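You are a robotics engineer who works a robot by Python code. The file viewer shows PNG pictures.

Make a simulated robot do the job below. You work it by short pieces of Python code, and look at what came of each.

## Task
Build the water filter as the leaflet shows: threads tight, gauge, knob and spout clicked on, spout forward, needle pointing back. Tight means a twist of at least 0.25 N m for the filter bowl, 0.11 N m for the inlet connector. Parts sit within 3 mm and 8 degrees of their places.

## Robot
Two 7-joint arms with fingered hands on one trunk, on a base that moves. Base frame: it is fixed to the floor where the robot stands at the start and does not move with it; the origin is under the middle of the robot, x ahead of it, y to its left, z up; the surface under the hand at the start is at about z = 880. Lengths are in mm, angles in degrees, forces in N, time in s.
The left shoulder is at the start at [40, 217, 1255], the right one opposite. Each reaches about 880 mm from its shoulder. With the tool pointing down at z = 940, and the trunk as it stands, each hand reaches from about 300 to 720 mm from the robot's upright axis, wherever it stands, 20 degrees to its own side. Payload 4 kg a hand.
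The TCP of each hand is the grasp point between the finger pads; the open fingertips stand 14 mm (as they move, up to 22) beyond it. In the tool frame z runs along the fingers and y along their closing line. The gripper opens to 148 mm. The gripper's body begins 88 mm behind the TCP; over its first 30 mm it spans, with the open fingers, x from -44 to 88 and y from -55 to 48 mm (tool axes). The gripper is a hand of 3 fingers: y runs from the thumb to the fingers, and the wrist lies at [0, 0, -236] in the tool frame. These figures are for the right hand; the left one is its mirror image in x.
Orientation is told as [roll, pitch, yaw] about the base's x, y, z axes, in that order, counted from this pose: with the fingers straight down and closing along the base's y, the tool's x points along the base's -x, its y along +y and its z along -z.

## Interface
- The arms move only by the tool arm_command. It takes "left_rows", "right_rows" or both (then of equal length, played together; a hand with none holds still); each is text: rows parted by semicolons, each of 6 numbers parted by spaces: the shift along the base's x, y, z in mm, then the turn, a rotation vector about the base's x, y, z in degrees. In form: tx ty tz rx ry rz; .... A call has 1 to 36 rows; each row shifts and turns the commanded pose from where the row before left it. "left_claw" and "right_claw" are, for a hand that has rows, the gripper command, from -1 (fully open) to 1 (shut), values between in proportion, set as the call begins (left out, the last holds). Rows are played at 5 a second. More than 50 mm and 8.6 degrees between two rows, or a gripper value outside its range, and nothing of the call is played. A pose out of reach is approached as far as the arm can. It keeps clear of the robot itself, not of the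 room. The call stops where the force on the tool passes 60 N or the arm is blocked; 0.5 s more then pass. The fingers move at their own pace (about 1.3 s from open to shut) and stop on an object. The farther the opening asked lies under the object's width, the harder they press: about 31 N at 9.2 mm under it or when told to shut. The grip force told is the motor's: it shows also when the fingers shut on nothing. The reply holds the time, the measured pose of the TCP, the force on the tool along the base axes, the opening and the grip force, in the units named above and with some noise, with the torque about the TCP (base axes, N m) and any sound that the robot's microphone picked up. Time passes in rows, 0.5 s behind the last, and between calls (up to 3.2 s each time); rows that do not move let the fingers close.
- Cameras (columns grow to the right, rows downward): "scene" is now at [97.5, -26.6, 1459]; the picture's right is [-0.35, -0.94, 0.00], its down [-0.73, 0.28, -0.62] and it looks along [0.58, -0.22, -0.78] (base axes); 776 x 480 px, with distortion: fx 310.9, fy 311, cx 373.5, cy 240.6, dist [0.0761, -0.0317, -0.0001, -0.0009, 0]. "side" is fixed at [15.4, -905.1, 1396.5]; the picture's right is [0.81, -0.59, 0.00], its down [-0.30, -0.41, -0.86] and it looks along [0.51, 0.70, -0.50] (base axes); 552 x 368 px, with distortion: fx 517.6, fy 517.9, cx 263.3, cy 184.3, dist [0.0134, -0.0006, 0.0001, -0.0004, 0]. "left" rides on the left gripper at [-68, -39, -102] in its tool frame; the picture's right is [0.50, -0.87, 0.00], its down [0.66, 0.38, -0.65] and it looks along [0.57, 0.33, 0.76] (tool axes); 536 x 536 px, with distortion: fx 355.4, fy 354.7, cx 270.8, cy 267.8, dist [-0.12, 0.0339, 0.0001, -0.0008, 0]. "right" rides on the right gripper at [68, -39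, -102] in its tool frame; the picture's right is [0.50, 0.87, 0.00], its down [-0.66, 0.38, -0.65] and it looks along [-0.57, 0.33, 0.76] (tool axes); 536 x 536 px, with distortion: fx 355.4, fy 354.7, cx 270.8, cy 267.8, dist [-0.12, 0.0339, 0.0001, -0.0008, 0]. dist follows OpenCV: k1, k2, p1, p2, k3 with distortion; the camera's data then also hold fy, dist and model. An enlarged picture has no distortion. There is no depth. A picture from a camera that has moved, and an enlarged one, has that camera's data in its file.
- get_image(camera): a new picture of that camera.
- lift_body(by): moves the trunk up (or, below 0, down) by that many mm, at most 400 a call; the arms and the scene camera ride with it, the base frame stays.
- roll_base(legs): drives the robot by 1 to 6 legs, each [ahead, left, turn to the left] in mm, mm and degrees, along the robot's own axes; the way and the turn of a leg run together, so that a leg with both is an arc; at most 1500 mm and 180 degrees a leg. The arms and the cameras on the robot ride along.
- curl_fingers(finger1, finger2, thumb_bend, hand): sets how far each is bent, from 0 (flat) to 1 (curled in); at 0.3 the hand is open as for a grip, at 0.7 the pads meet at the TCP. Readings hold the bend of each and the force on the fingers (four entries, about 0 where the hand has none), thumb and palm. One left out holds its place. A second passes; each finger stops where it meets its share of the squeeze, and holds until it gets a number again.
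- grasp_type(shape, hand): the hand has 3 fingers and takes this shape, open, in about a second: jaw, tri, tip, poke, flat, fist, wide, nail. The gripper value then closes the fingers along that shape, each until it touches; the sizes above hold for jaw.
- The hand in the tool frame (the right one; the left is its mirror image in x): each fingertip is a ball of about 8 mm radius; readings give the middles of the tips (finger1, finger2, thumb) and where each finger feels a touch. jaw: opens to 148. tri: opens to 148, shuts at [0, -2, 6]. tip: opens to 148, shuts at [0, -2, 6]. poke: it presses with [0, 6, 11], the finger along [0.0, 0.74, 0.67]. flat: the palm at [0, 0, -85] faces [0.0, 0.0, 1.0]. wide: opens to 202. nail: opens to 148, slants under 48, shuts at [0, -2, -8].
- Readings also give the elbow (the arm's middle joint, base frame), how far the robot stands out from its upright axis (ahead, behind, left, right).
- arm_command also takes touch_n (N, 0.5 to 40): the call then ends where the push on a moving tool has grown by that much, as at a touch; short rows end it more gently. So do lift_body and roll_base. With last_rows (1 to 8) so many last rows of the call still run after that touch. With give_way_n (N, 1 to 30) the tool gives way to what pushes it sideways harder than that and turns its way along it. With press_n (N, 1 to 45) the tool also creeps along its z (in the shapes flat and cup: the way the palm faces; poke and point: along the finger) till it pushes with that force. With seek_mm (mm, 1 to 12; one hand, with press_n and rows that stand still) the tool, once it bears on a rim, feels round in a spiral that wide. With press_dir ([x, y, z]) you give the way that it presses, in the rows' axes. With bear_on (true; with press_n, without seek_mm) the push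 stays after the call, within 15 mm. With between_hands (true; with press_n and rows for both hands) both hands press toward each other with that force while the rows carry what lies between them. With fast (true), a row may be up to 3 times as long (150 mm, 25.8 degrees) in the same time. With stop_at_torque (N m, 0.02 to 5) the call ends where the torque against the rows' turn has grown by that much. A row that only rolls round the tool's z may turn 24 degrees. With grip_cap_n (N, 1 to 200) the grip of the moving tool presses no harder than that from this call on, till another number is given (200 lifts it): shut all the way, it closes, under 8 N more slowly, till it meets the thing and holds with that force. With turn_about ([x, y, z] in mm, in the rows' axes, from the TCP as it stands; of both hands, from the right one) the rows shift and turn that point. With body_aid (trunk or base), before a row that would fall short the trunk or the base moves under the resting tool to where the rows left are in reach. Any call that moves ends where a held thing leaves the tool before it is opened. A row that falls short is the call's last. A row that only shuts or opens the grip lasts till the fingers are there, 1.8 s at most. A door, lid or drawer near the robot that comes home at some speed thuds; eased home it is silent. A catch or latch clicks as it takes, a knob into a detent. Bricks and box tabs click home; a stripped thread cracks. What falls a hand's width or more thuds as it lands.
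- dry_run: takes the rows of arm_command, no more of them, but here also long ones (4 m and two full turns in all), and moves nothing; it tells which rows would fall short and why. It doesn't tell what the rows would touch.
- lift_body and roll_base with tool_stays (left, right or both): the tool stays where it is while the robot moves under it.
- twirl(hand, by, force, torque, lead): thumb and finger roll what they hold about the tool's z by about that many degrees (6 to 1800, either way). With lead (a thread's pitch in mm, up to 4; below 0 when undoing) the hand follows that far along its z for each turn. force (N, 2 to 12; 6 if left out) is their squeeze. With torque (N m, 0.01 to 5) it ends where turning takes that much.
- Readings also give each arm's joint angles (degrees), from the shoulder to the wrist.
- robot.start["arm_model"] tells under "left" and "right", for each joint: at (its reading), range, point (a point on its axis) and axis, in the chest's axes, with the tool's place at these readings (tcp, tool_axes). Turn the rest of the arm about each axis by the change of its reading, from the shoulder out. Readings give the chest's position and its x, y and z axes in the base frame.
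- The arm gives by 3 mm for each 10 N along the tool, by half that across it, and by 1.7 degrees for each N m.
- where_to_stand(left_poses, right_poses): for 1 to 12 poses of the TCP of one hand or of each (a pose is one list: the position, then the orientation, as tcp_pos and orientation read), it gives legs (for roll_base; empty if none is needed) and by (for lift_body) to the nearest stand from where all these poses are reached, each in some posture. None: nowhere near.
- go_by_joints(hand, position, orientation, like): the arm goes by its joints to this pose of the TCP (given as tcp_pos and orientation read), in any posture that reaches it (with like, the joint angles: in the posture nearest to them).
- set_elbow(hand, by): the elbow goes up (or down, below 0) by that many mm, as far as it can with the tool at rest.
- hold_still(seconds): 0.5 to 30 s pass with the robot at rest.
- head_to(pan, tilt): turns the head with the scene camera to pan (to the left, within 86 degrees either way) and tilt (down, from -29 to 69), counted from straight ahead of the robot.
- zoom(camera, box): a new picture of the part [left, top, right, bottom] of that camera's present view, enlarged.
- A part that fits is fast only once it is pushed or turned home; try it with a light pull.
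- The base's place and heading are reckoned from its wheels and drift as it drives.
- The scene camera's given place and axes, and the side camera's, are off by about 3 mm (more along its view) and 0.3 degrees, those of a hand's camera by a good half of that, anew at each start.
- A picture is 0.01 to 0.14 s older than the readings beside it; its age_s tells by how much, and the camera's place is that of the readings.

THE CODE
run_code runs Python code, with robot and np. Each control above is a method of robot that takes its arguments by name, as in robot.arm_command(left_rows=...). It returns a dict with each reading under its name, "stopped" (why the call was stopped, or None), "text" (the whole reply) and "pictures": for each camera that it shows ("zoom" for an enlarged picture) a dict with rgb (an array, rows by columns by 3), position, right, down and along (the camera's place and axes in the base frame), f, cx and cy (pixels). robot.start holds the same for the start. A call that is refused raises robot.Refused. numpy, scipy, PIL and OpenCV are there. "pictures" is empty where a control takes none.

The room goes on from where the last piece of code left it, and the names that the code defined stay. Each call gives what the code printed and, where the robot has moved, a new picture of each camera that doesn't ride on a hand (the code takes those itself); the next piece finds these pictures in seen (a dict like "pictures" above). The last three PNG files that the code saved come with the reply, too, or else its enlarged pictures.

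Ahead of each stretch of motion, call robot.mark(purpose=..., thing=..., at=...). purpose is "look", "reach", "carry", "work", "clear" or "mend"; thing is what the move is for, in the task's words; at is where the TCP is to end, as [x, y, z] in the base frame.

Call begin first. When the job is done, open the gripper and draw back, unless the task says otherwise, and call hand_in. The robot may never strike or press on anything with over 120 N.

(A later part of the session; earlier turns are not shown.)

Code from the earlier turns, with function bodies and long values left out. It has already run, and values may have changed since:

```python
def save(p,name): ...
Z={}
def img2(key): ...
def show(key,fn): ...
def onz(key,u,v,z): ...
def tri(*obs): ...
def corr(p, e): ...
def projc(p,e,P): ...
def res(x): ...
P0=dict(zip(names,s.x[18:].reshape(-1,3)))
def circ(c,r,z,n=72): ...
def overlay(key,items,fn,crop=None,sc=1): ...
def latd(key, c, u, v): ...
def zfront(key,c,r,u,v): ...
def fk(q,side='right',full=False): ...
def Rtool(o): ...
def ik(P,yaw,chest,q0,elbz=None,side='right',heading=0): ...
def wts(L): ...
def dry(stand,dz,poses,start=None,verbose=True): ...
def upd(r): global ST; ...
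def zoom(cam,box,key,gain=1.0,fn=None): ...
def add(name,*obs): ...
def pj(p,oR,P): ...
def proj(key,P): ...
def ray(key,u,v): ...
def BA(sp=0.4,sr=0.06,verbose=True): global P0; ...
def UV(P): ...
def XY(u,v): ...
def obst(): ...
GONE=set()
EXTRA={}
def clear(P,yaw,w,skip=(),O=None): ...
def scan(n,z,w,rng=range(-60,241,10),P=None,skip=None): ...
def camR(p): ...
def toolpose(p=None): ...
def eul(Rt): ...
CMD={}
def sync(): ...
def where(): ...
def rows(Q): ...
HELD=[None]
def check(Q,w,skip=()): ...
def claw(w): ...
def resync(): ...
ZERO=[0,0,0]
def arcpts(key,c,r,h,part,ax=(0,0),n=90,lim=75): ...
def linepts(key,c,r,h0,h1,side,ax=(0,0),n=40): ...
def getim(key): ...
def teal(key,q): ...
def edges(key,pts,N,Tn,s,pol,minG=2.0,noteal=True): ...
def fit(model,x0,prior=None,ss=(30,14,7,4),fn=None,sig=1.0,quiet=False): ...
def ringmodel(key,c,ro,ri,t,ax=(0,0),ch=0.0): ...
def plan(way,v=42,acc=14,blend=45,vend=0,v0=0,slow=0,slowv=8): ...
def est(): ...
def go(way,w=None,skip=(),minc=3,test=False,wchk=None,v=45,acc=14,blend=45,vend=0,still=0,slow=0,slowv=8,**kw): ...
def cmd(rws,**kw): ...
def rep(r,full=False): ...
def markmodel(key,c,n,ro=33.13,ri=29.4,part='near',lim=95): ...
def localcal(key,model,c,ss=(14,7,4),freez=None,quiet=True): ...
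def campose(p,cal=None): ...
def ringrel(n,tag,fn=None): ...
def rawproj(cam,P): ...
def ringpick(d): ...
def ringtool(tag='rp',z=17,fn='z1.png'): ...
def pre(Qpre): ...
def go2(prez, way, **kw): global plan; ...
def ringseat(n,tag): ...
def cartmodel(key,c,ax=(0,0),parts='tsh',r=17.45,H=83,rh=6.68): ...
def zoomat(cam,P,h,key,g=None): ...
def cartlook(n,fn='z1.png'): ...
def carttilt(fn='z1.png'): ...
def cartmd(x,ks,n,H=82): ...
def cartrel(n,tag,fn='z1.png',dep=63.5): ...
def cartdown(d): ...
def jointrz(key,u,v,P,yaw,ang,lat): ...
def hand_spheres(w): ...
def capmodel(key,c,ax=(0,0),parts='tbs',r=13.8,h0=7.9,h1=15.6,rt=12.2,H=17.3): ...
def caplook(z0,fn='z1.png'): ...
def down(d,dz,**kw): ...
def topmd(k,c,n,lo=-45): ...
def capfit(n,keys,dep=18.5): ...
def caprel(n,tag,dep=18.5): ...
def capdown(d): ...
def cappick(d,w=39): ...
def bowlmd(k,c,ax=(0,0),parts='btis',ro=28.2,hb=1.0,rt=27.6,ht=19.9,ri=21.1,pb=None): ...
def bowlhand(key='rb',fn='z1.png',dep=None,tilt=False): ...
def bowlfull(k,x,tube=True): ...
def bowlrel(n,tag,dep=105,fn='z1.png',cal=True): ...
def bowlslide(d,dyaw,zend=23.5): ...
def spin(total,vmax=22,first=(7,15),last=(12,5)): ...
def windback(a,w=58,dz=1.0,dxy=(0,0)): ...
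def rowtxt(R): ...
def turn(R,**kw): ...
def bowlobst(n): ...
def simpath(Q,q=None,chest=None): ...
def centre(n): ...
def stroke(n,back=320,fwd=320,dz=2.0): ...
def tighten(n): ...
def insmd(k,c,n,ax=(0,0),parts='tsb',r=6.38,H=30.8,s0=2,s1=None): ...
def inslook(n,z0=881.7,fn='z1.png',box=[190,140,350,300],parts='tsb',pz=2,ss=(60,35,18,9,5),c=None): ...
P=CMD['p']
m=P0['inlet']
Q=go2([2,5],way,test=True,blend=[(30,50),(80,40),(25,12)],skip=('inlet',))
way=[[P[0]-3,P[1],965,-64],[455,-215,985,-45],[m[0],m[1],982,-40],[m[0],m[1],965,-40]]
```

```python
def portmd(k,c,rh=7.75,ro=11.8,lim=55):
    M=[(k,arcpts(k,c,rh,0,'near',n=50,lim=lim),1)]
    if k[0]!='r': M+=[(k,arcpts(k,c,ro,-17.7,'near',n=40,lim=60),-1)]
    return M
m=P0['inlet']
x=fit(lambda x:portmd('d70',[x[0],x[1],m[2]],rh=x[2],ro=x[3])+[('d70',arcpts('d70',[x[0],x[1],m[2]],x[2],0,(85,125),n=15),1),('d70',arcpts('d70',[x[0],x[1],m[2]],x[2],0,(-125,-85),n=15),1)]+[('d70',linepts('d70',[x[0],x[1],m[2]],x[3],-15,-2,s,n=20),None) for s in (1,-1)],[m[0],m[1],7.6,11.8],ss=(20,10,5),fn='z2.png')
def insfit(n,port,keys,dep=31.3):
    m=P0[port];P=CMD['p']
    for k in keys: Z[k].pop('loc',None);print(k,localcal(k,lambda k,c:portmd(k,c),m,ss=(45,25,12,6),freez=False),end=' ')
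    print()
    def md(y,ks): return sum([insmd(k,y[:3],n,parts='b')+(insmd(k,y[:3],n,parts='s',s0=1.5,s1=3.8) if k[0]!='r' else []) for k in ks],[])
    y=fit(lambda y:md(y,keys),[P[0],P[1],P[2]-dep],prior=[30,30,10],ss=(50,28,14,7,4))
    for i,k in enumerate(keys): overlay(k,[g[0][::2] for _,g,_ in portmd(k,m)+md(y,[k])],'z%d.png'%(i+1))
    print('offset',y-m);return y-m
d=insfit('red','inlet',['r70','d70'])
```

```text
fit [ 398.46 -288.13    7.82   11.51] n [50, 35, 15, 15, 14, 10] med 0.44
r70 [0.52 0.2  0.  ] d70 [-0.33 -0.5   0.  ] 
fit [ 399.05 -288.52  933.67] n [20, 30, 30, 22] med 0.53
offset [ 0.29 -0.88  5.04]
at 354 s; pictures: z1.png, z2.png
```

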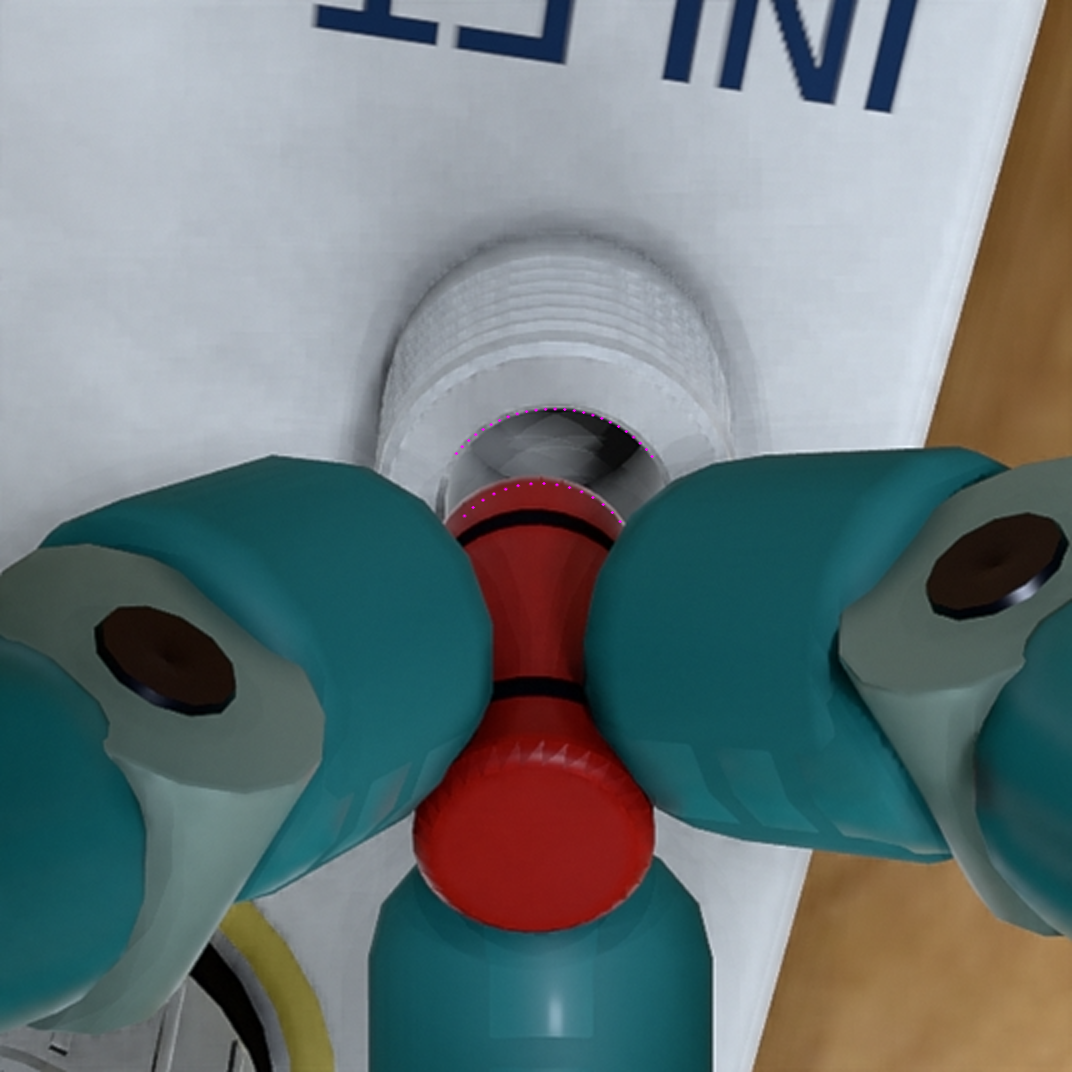

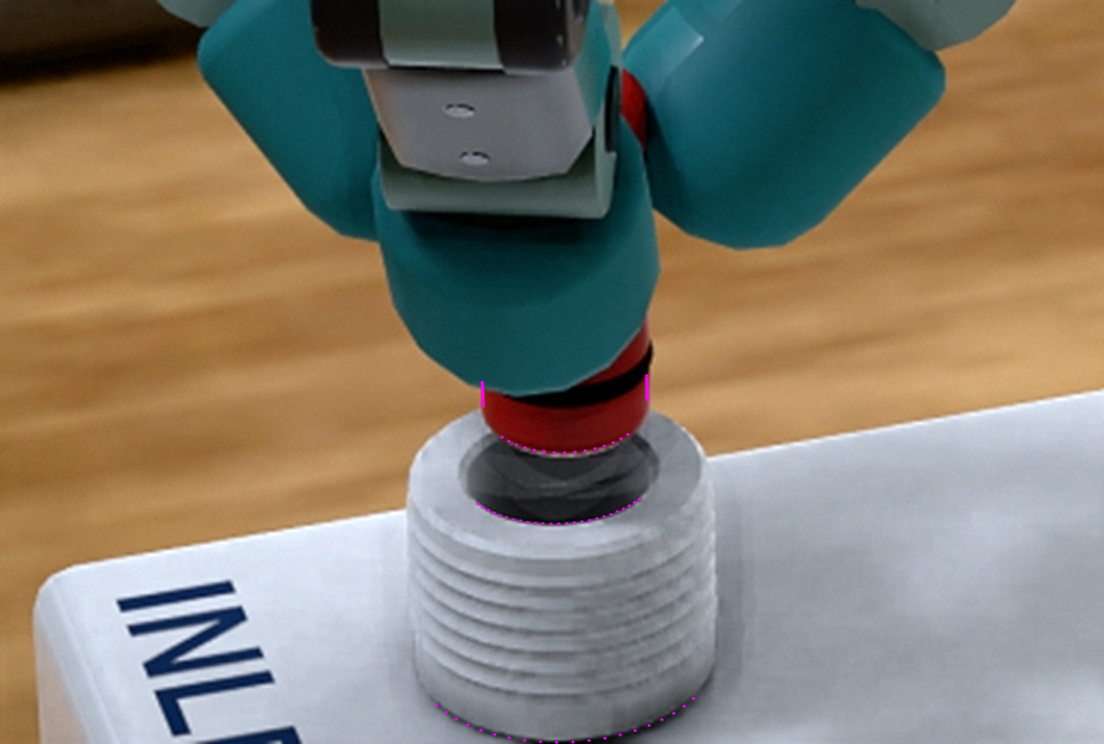

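```python
r=cmd([[-.1,.7,-1.0],[-.1,.4,-2]]+[[0,0,-1.8]]*2+[[0,0,-3]]*4+[[0,0,-1.5]]*5,touch_n=4)
zoom('right',[190,120,350,280],'r71',1.0,'z1.png');zoomat('side',m+[0,0,8],26,'d71');show('d71','z2.png')
```

```text
stop: stopped in row 12 (right hand): the force on the tool changed by as much as was asked; the commanded pose now lies on the row's line, as far along as the tool got | clock=356.8 tcp_pos=[398.7, -285.7, 943.9] force=[-0.1, 0.0, 0.3] torque=[-0.03, 0.02, 0.03] gripper_width=9.9 grip_force=7.2 joint angles=[49.8, 100.2, -67.1, 119.2, -117.5, 86.1, 126.0] finger forces=[6.0, 7.0, 0.0, 0.0, 7.1, 0.0]
   extra: {'right_touch': [[5.1, 2.7, 5.9], [-7.0, 3.4, 6.1], [-1.1, -7.0, 5.6]], 'stopped in row 12 (right hand)': "the force on the tool changed by as much as was asked; the commanded pose now lies on the row's line, as far along as the tool got"}
   at [ 398.93 -286.11  944.12] [ -0.51   0.18 -39.81]
at 357 s; pictures: scene, side, z1.png, z2.png
```

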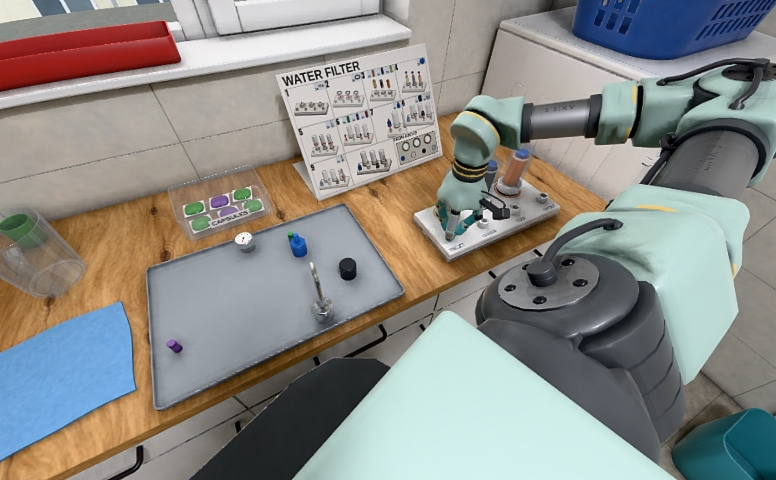

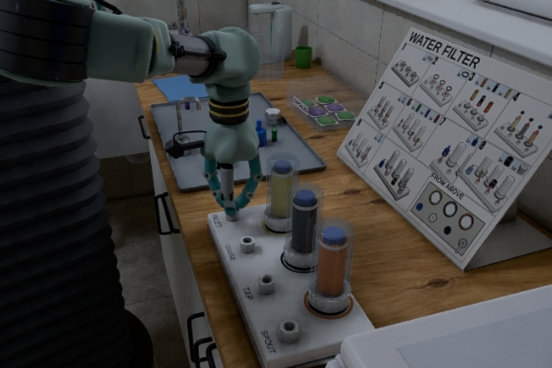

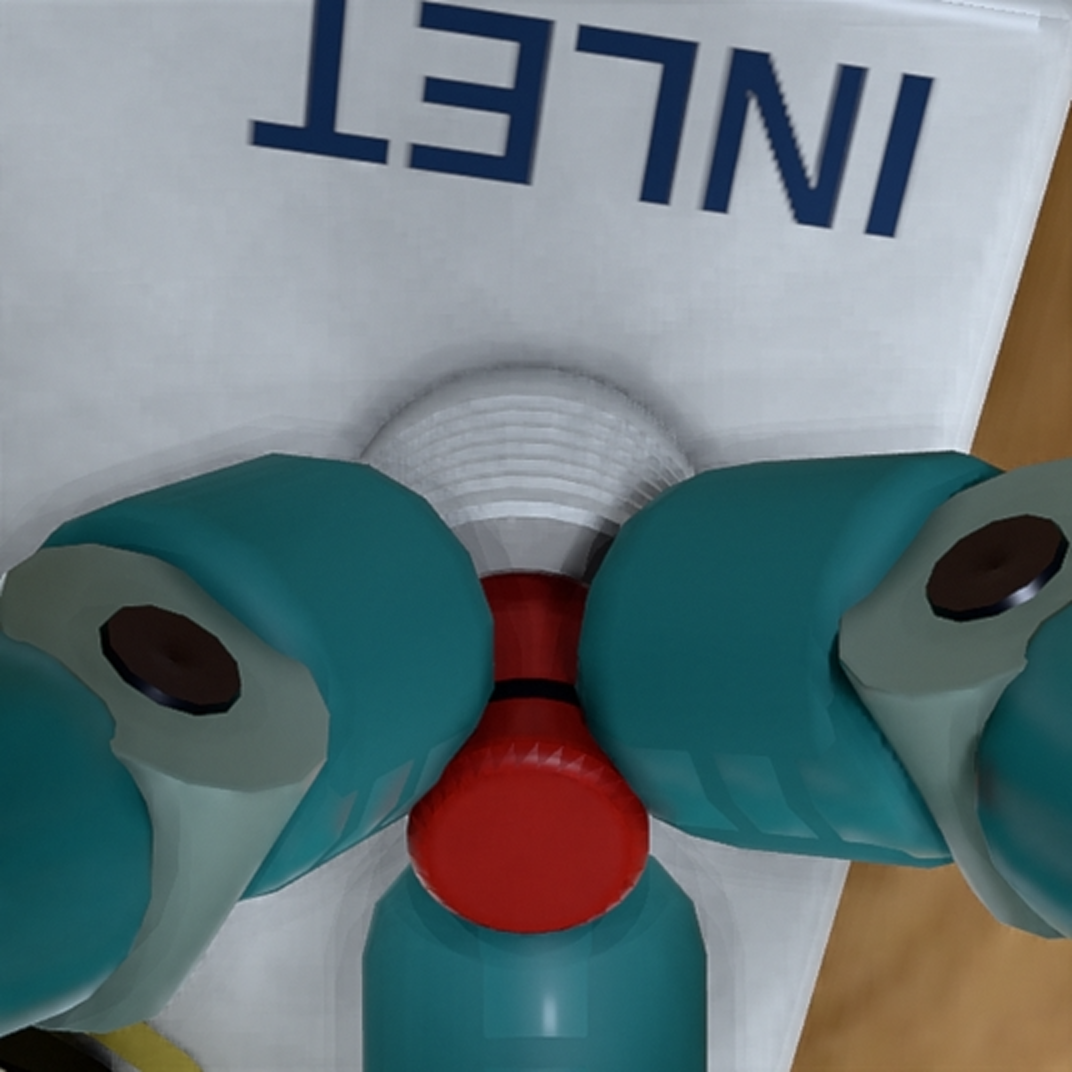

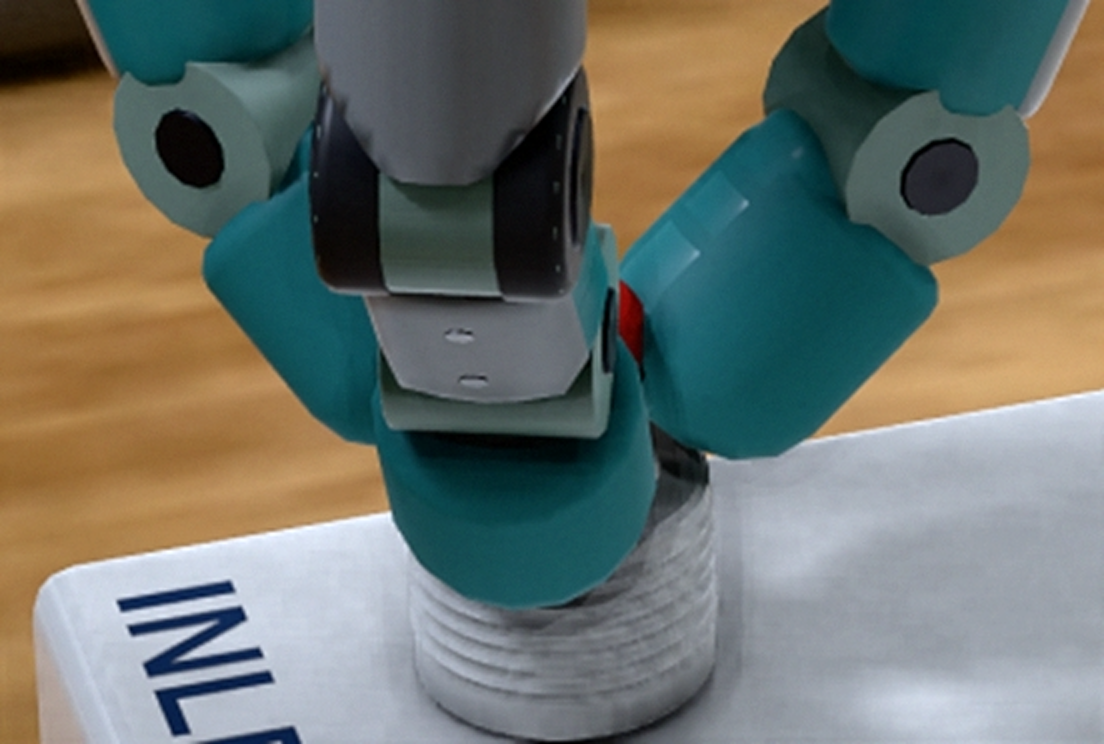

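```python
robot.mark(purpose='work',thing='red insert',at=[m[0],m[1],943])
r=cmd([[0,0,-.8]]*6,touch_n=8)
zoom('right',[190,120,350,280],'r72',1.0,'z1.png');zoomat('side',m+[0,0,8],26,'d72');show('d72','z2.png')
```

```text
stop: stopped in row 6 (right hand): the force on the tool changed by as much as was asked; the commanded pose now lies on the row's line, as far along as the tool got | clock=358.6 tcp_pos=[397.5, -284.9, 943.3] force=[0.6, -1.6, 1.5] torque=[-0.01, -0.02, 0.0] gripper_width=10.6 grip_force=8.0 joint angles=[49.6, 100.4, -67.1, 119.4, -117.4, 85.9, 126.2] finger forces=[8.3, 7.6, 0.0, 0.0, 7.9, 0.0]
   extra: {'right_touch': [[4.9, 2.8, 6.5], [-7.3, 2.1, 4.9], [-1.0, -6.5, 5.3]], 'stopped in row 6 (right hand)': "the force on the tool changed by as much as was asked; the commanded pose now lies on the row's line, as far along as the tool got"}
   at [ 397.63 -284.89  943.36] [ -0.46   0.23 -39.8 ]
at 359 s; pictures: scene, side, z1.png, z2.png
```

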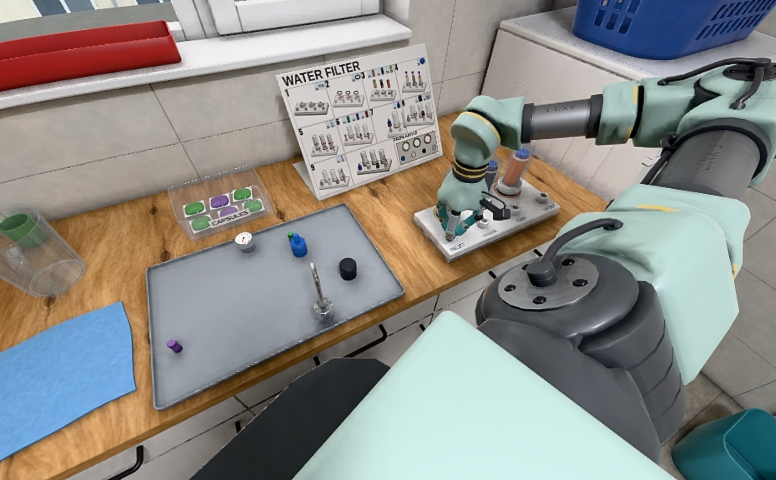

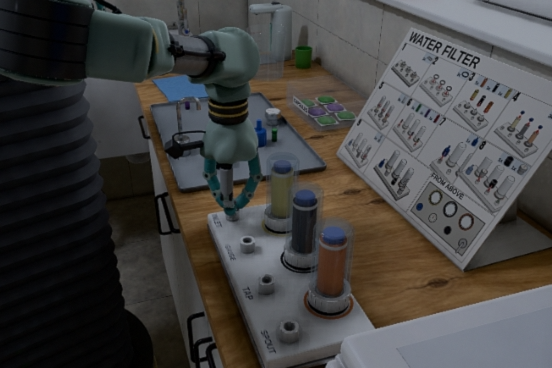

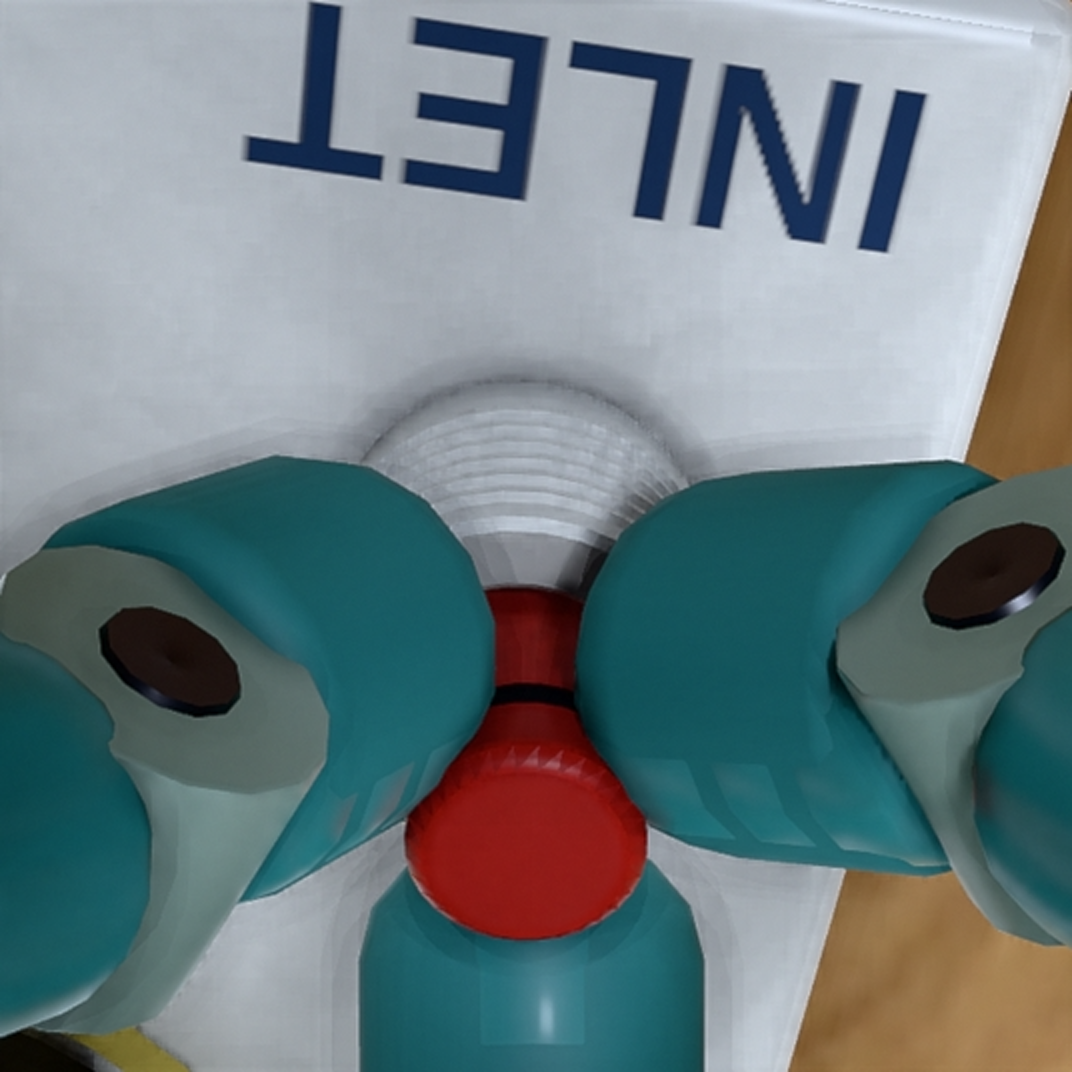

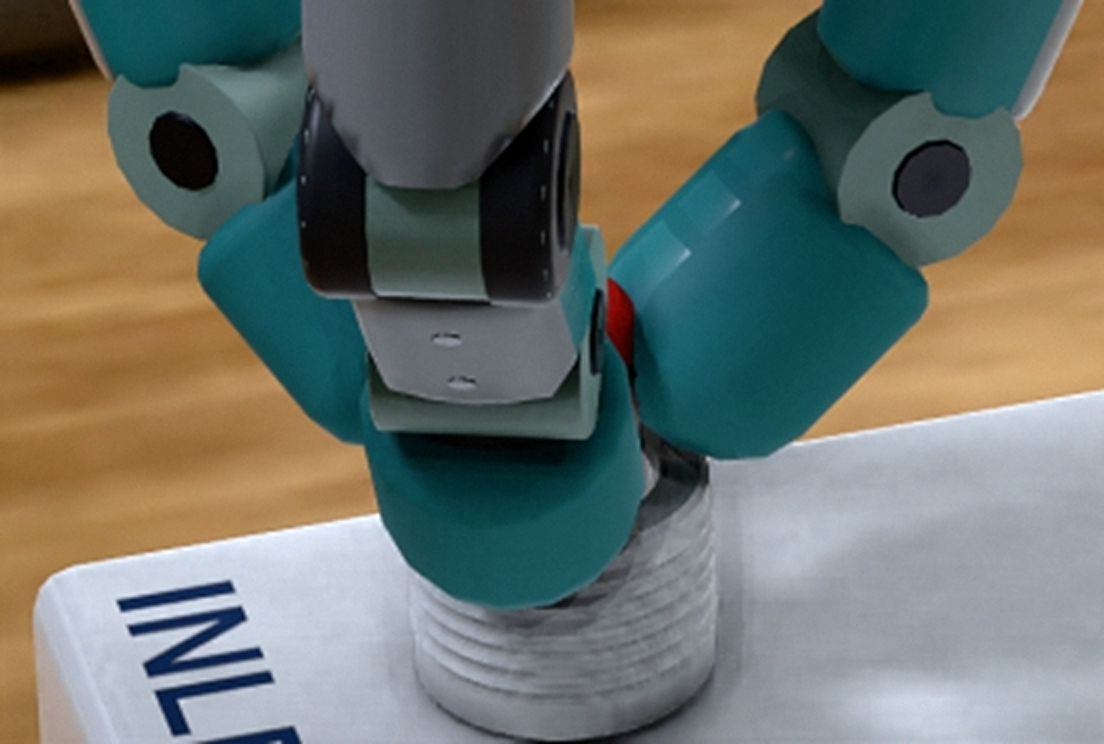

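```python
HELD[0]=None;EXTRA['redI']=[(P0['inlet'],6.6,943.6)]
b=P0['purple']+[.3,.5,0];P=CMD['p']
way=[[P[0],P[1],985,-40],[470,-205,992,-36],[592,0,995,-25],[b[0],b[1],968,-13],[b[0],b[1],932,-12]]
Q=go2([0],way,w=27,test=True,blend=[(14,30),50,90,(50,28)]);print(np.round(Q))
robot.mark(purpose='reach',thing='purple insert',at=[b[0],b[1],913])
r=go2([0],way,w=27,blend=[(14,30),50,90,(50,28)])
d=inslook('purple')
zoomat('side',P0['inlet']+[0,0,8],26,'d73');show('d73','z2.png')
```

```text
rows 20 clear (3.6, 'inlet', array([ 398., -285.,  943.,  -40.])) every row is in reach
[[ 398. -285.  943.  -40.]
 [ 398. -285.  943.  -40.]
 [ 398. -285.  953.  -40.]
 [ 398. -284.  975.  -40.]
 [ 420. -261.  987.  -39.]
 [ 448. -229.  990.  -37.]
 [ 474. -195.  992.  -35.]
 [ 497. -160.  993.  -34.]
 [ 519. -123.  993.  -32.]
 [ 540.  -87.  994.  -30.]
 [ 561.  -49.  994.  -28.]
 [ 577.  -10.  993.  -26.]
 [ 589.   31.  991.  -24.]
 [ 595.   73.  987.  -21.]
 [ 598.  115.  983.  -19.]
 [ 600.  157.  978.  -17.]
 [ 602.  199.  973.  -15.]
 [ 604.  230.  966.  -14.]
 [ 604.  246.  950.  -13.]
 [ 604.  249.  937.  -12.]
 [ 604.  249.  932.  -12.]]
rows 20 clear (3.6, 'inlet', array([ 398., -285.,  943.,  -40.])) every row is in reach
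stop: None | clock=364.6 tcp_pos=[603.5, 248.7, 932.0] force=[-0.1, -0.4, -0.5] torque=[0.01, 0.0, 0.02] gripper_width=27.0 grip_force=0.1 joint angles=[74.5, 9.6, -80.0, 89.5, -146.5, 120.1, 139.1] finger forces=[0.0, 0.1, 0.0, 0.1, 0.0, 0.0]
   est [603.9  248.57 931.96] aim [604.46 248.53 932.   -12.  ] [ -0.56   0.04 -11.96]
fit [609.18 251.75 874.5 ] n [30, 13, 3, 30] med 1.1
rel [  5.44   3.28 -57.38] tool [-4.68  4.9  57.33]
at 365 s; pictures: scene, side, z1.png, z2.png
```

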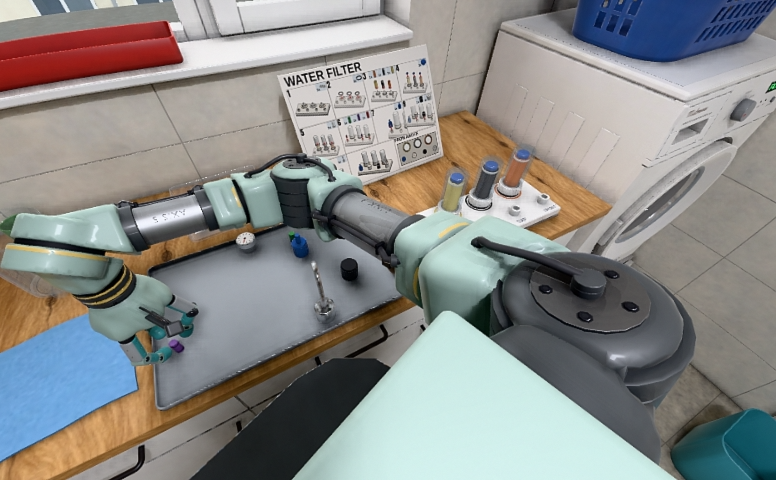

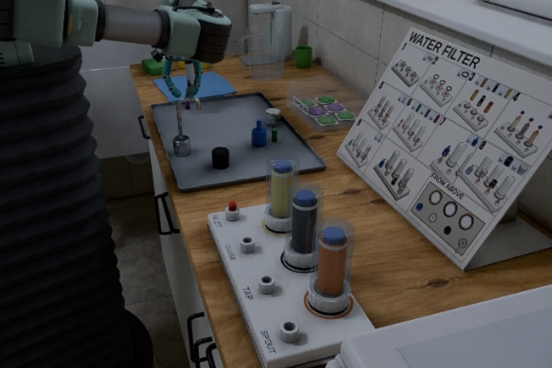

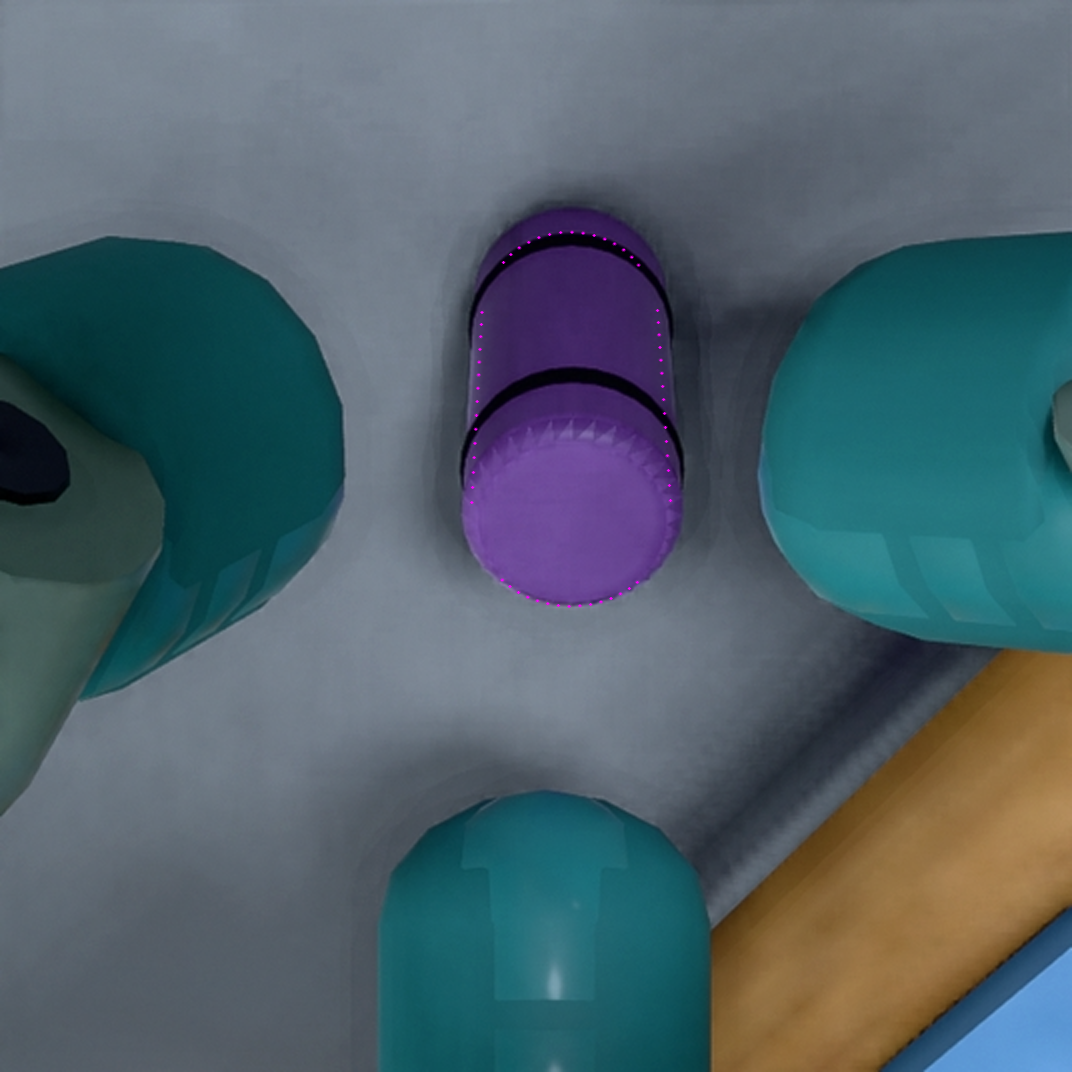

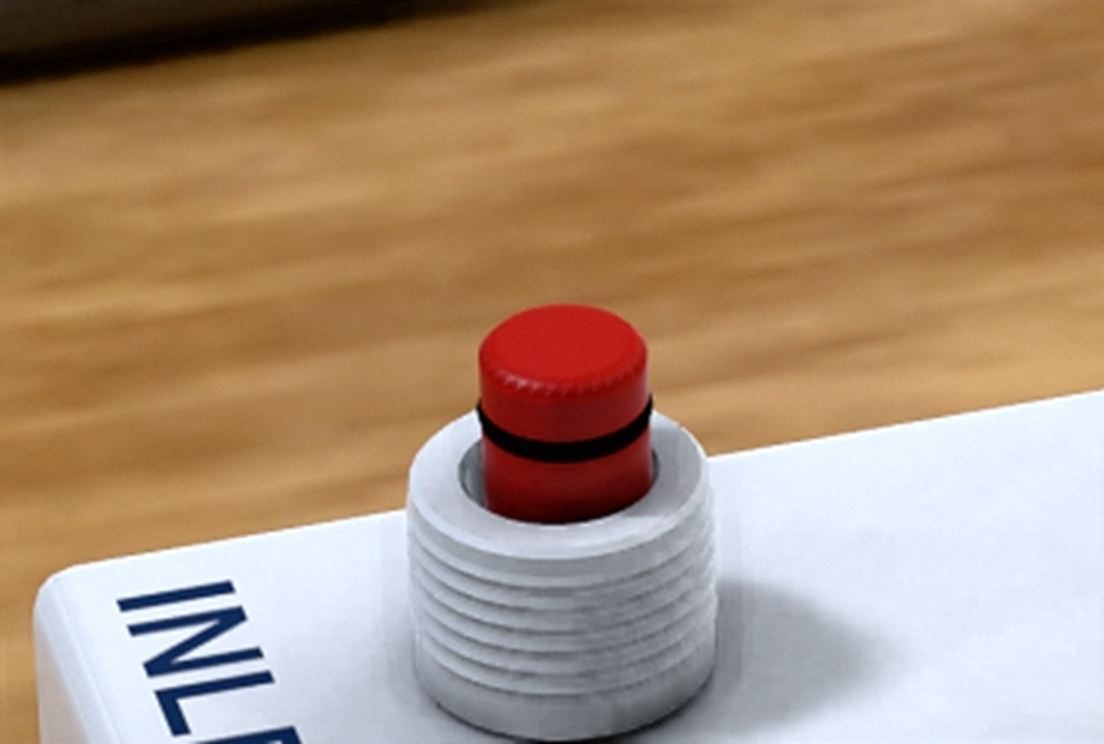

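```python
IPOL={'red':(-0.6,1,1),'green':(1,-.8,1),'purple':(-0.3,1,-.5)}
def protrusion(n,port,key):
    m=P0[port];localcal(key,lambda k,c:portmd(k,c),m,ss=(25,12,6),freez=False)
    o,_=campose(Z[key]);l=np.array([-(m[1]-o[1]),m[0]-o[0],0]);l/=np.linalg.norm(l)
    y=fit(lambda y:insmd(key,m+l*y[0]+[0,0,y[1]-30.8],n,parts='ts',s0=20),[0,13],ss=(35,18,9,5));print('protrudes',y[1]);return y
protrusion('red','inlet','d73')
d=inslook('purple')
```

```text
fit [-0.63 11.85] n [30, 28, 30] med 0.54
protrudes 11.845399737593604
fit [603.68 249.98 882.91] n [30, 11, 13, 30] med 0.56
rel [ -0.06   1.51 -48.96] tool [ 0.34  1.95 48.95]
at 365 s; pictures: z1.png
```

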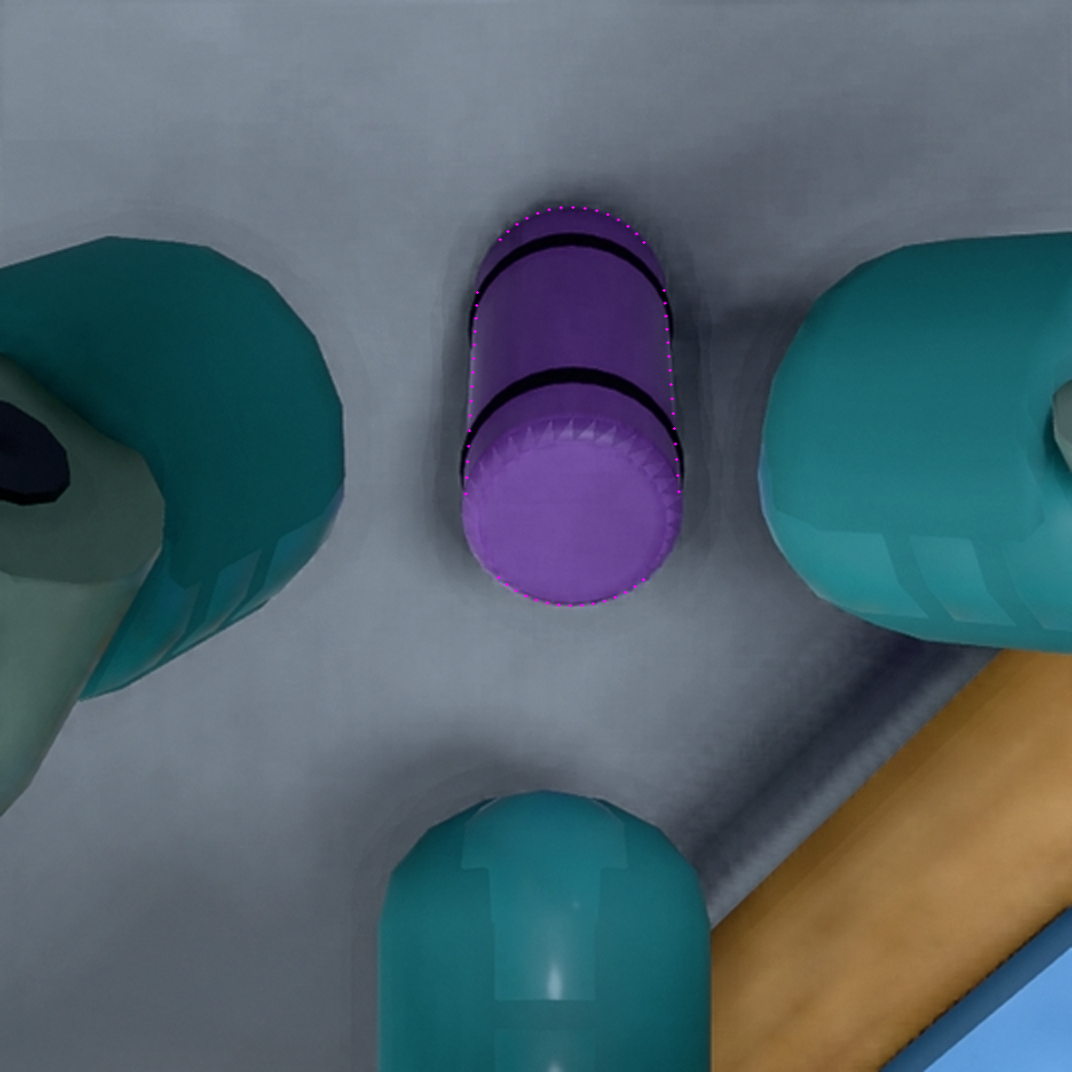

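```python
def insoff(n,fn=None,**kw):
    d=inslook(n,fn=fn,**kw);P,Rt=toolpose();t=Rt.T@d
    dep=.5*t[2]+.5*(CMD['p'][2]-881.9)
    t=t+(dep-t[2])*np.array([-68,39,102+t[2]])/(102+t[2]);e=Rt@(t-[-1.05,.7,0]);print('  move',e);return e
e=insoff('purple')
r=down(e,e[2]+32.0,right_claw=claw(21))
e=insoff('purple','z1.png')
if np.hypot(e[0],e[1])<1.1 and 30.5<-e[2]<33.5:
    r=cmd([[e[0]*.7,e[1]*.7,(e[2]+31.8)*.8]]+[ZERO]*5,right_claw=1,grip_cap_n=8)
    d=inslook('purple',parts='tb')
```

```text
fit [603.68 249.98 882.92] n [30, 11, 13, 30] med 0.5
rel [ -0.06   1.51 -48.96] tool [ 0.34  1.94 48.95]
  move [ -0.96   1.12 -49.51]
stop: None | clock=365.7 tcp_pos=[602.6, 249.9, 916.4] force=[-0.4, 0.0, -0.7] torque=[0.03, -0.02, -0.02] gripper_width=20.1 grip_force=0.1 joint angles=[72.8, 9.5, -80.5, 89.0, -147.4, 118.6, 139.5] finger forces=[0.1, 0.0, 0.0, 0.0, 0.0, 0.0]
   at [602.97 248.98 916.65] [ -0.49   0.06 -12.  ]
fit [604.62 249.37 883.4 ] n [12, 10, 9, 30] med 0.53
rel [  1.27   1.31 -33.5 ] tool [-1.01  1.83 33.49]
  move [  0.45   0.95 -34.13]
at 366 s; pictures: scene, side, z1.png
```

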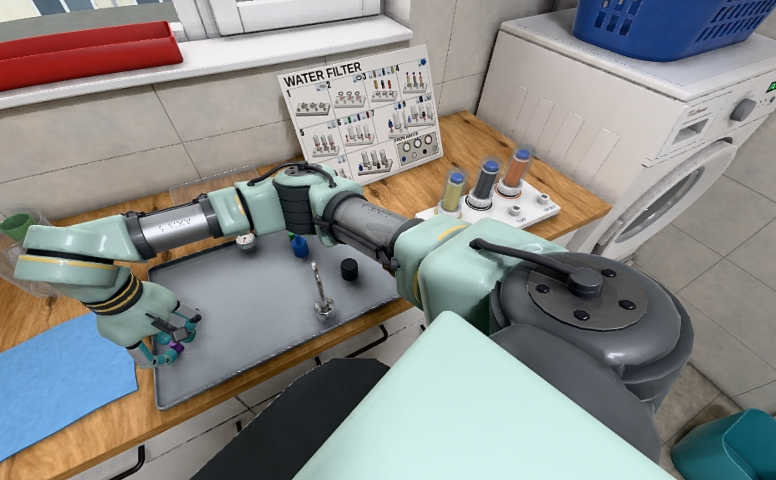

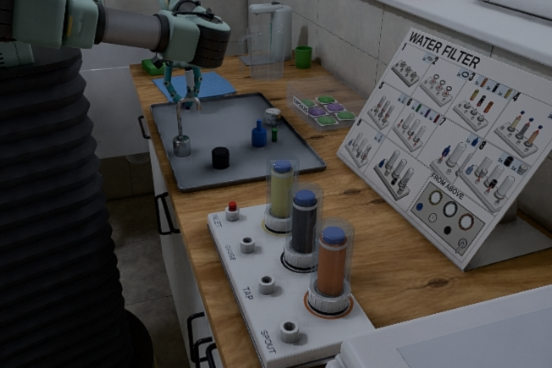

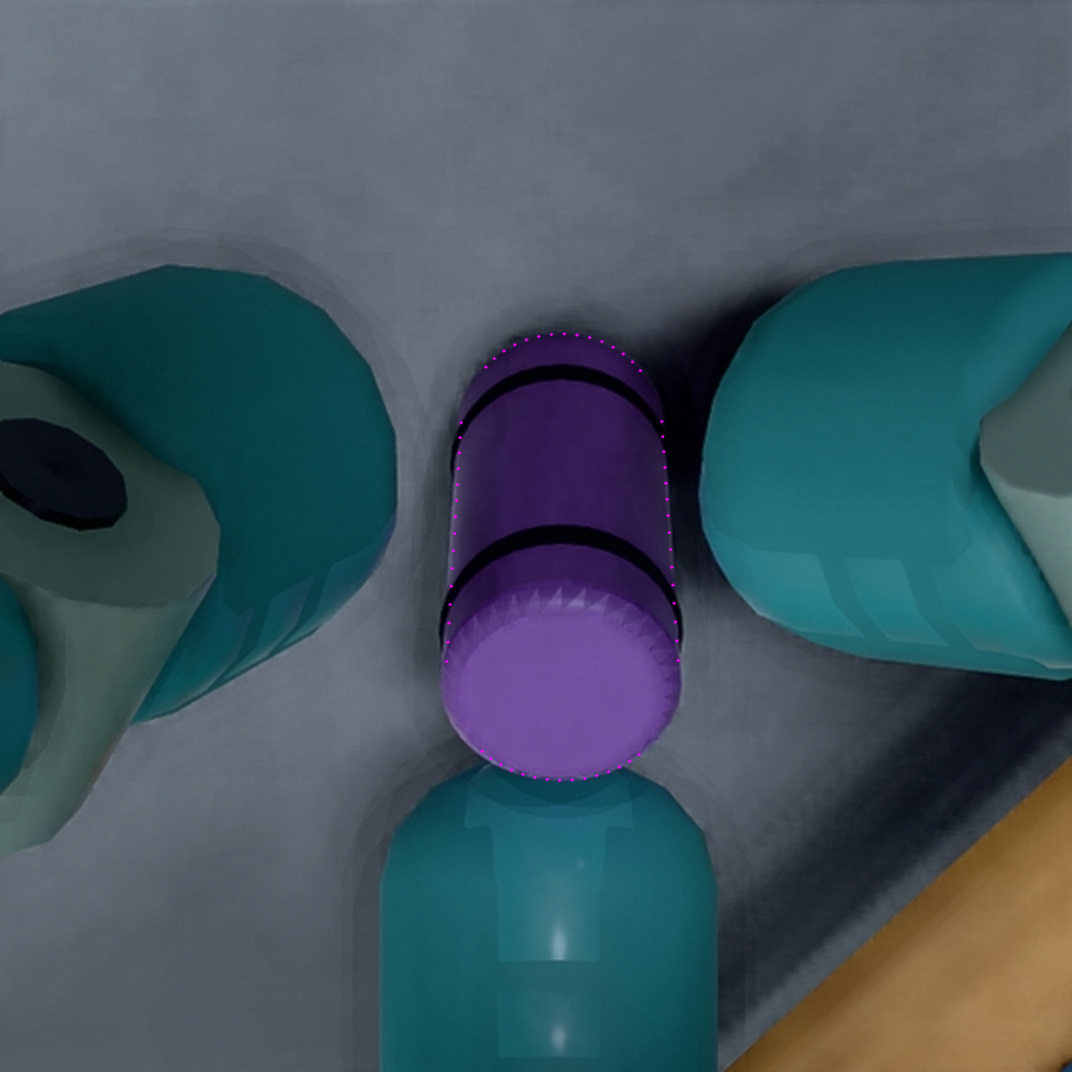

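```python
r=cmd([[.3,.8,-2.1]])
e=insoff('purple','z1.png')
if np.hypot(e[0],e[1])<1.1 and 30.3<-e[2]<33.3:
    r=cmd([[e[0]*.6,e[1]*.6,0]]+[ZERO]*4,right_claw=1,grip_cap_n=8)
    d=inslook('purple',parts='tb')
```

```text
stop: None | clock=366.2 tcp_pos=[602.8, 250.0, 914.1] force=[0.5, 0.6, -0.4] torque=[0.02, 0.02, 0.0] gripper_width=20.6 grip_force=0.1 joint angles=[72.7, 9.2, -80.5, 88.5, -147.4, 118.4, 139.4] finger forces=[0.0, 0.0, 0.1, 0.1, 0.0, 0.0]
   at [603.17 250.15 913.92] [ -0.61   0.04 -12.03]
fit [604.19 250.27 881.74] n [10, 10, 12, 30] med 0.51
rel [  0.65  -0.04 -32.  ] tool [-0.67  0.44 31.99]
  move [ -0.51  -0.5  -32.  ]
stop: None | clock=367.9 tcp_pos=[603.2, 249.8, 913.8] force=[0.7, -0.2, -0.3] torque=[0.02, -0.03, -0.01] gripper_width=9.3 grip_force=8.3 joint angles=[72.6, 9.2, -80.6, 88.4, -147.4, 118.4, 139.4] finger forces=[7.5, 7.2, 0.0, 0.0, 7.1, 0.0]
   extra: {'right_mean force': [0.15, -0.23, 0.27], 'right_touch': [[5.7, 3.5, 6.4], [-5.8, 2.4, 5.2], [0.5, -6.7, 6.7]]}
   at [603.59 249.92 913.92] [ -0.59  -0.04 -12.  ]
fit [605.04 249.86 882.52] n [1, 30] med 0.22
rel [  1.07  -0.19 -31.52] tool [-1.06  0.37 31.52]
at 368 s; pictures: scene, side, z1.png
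```

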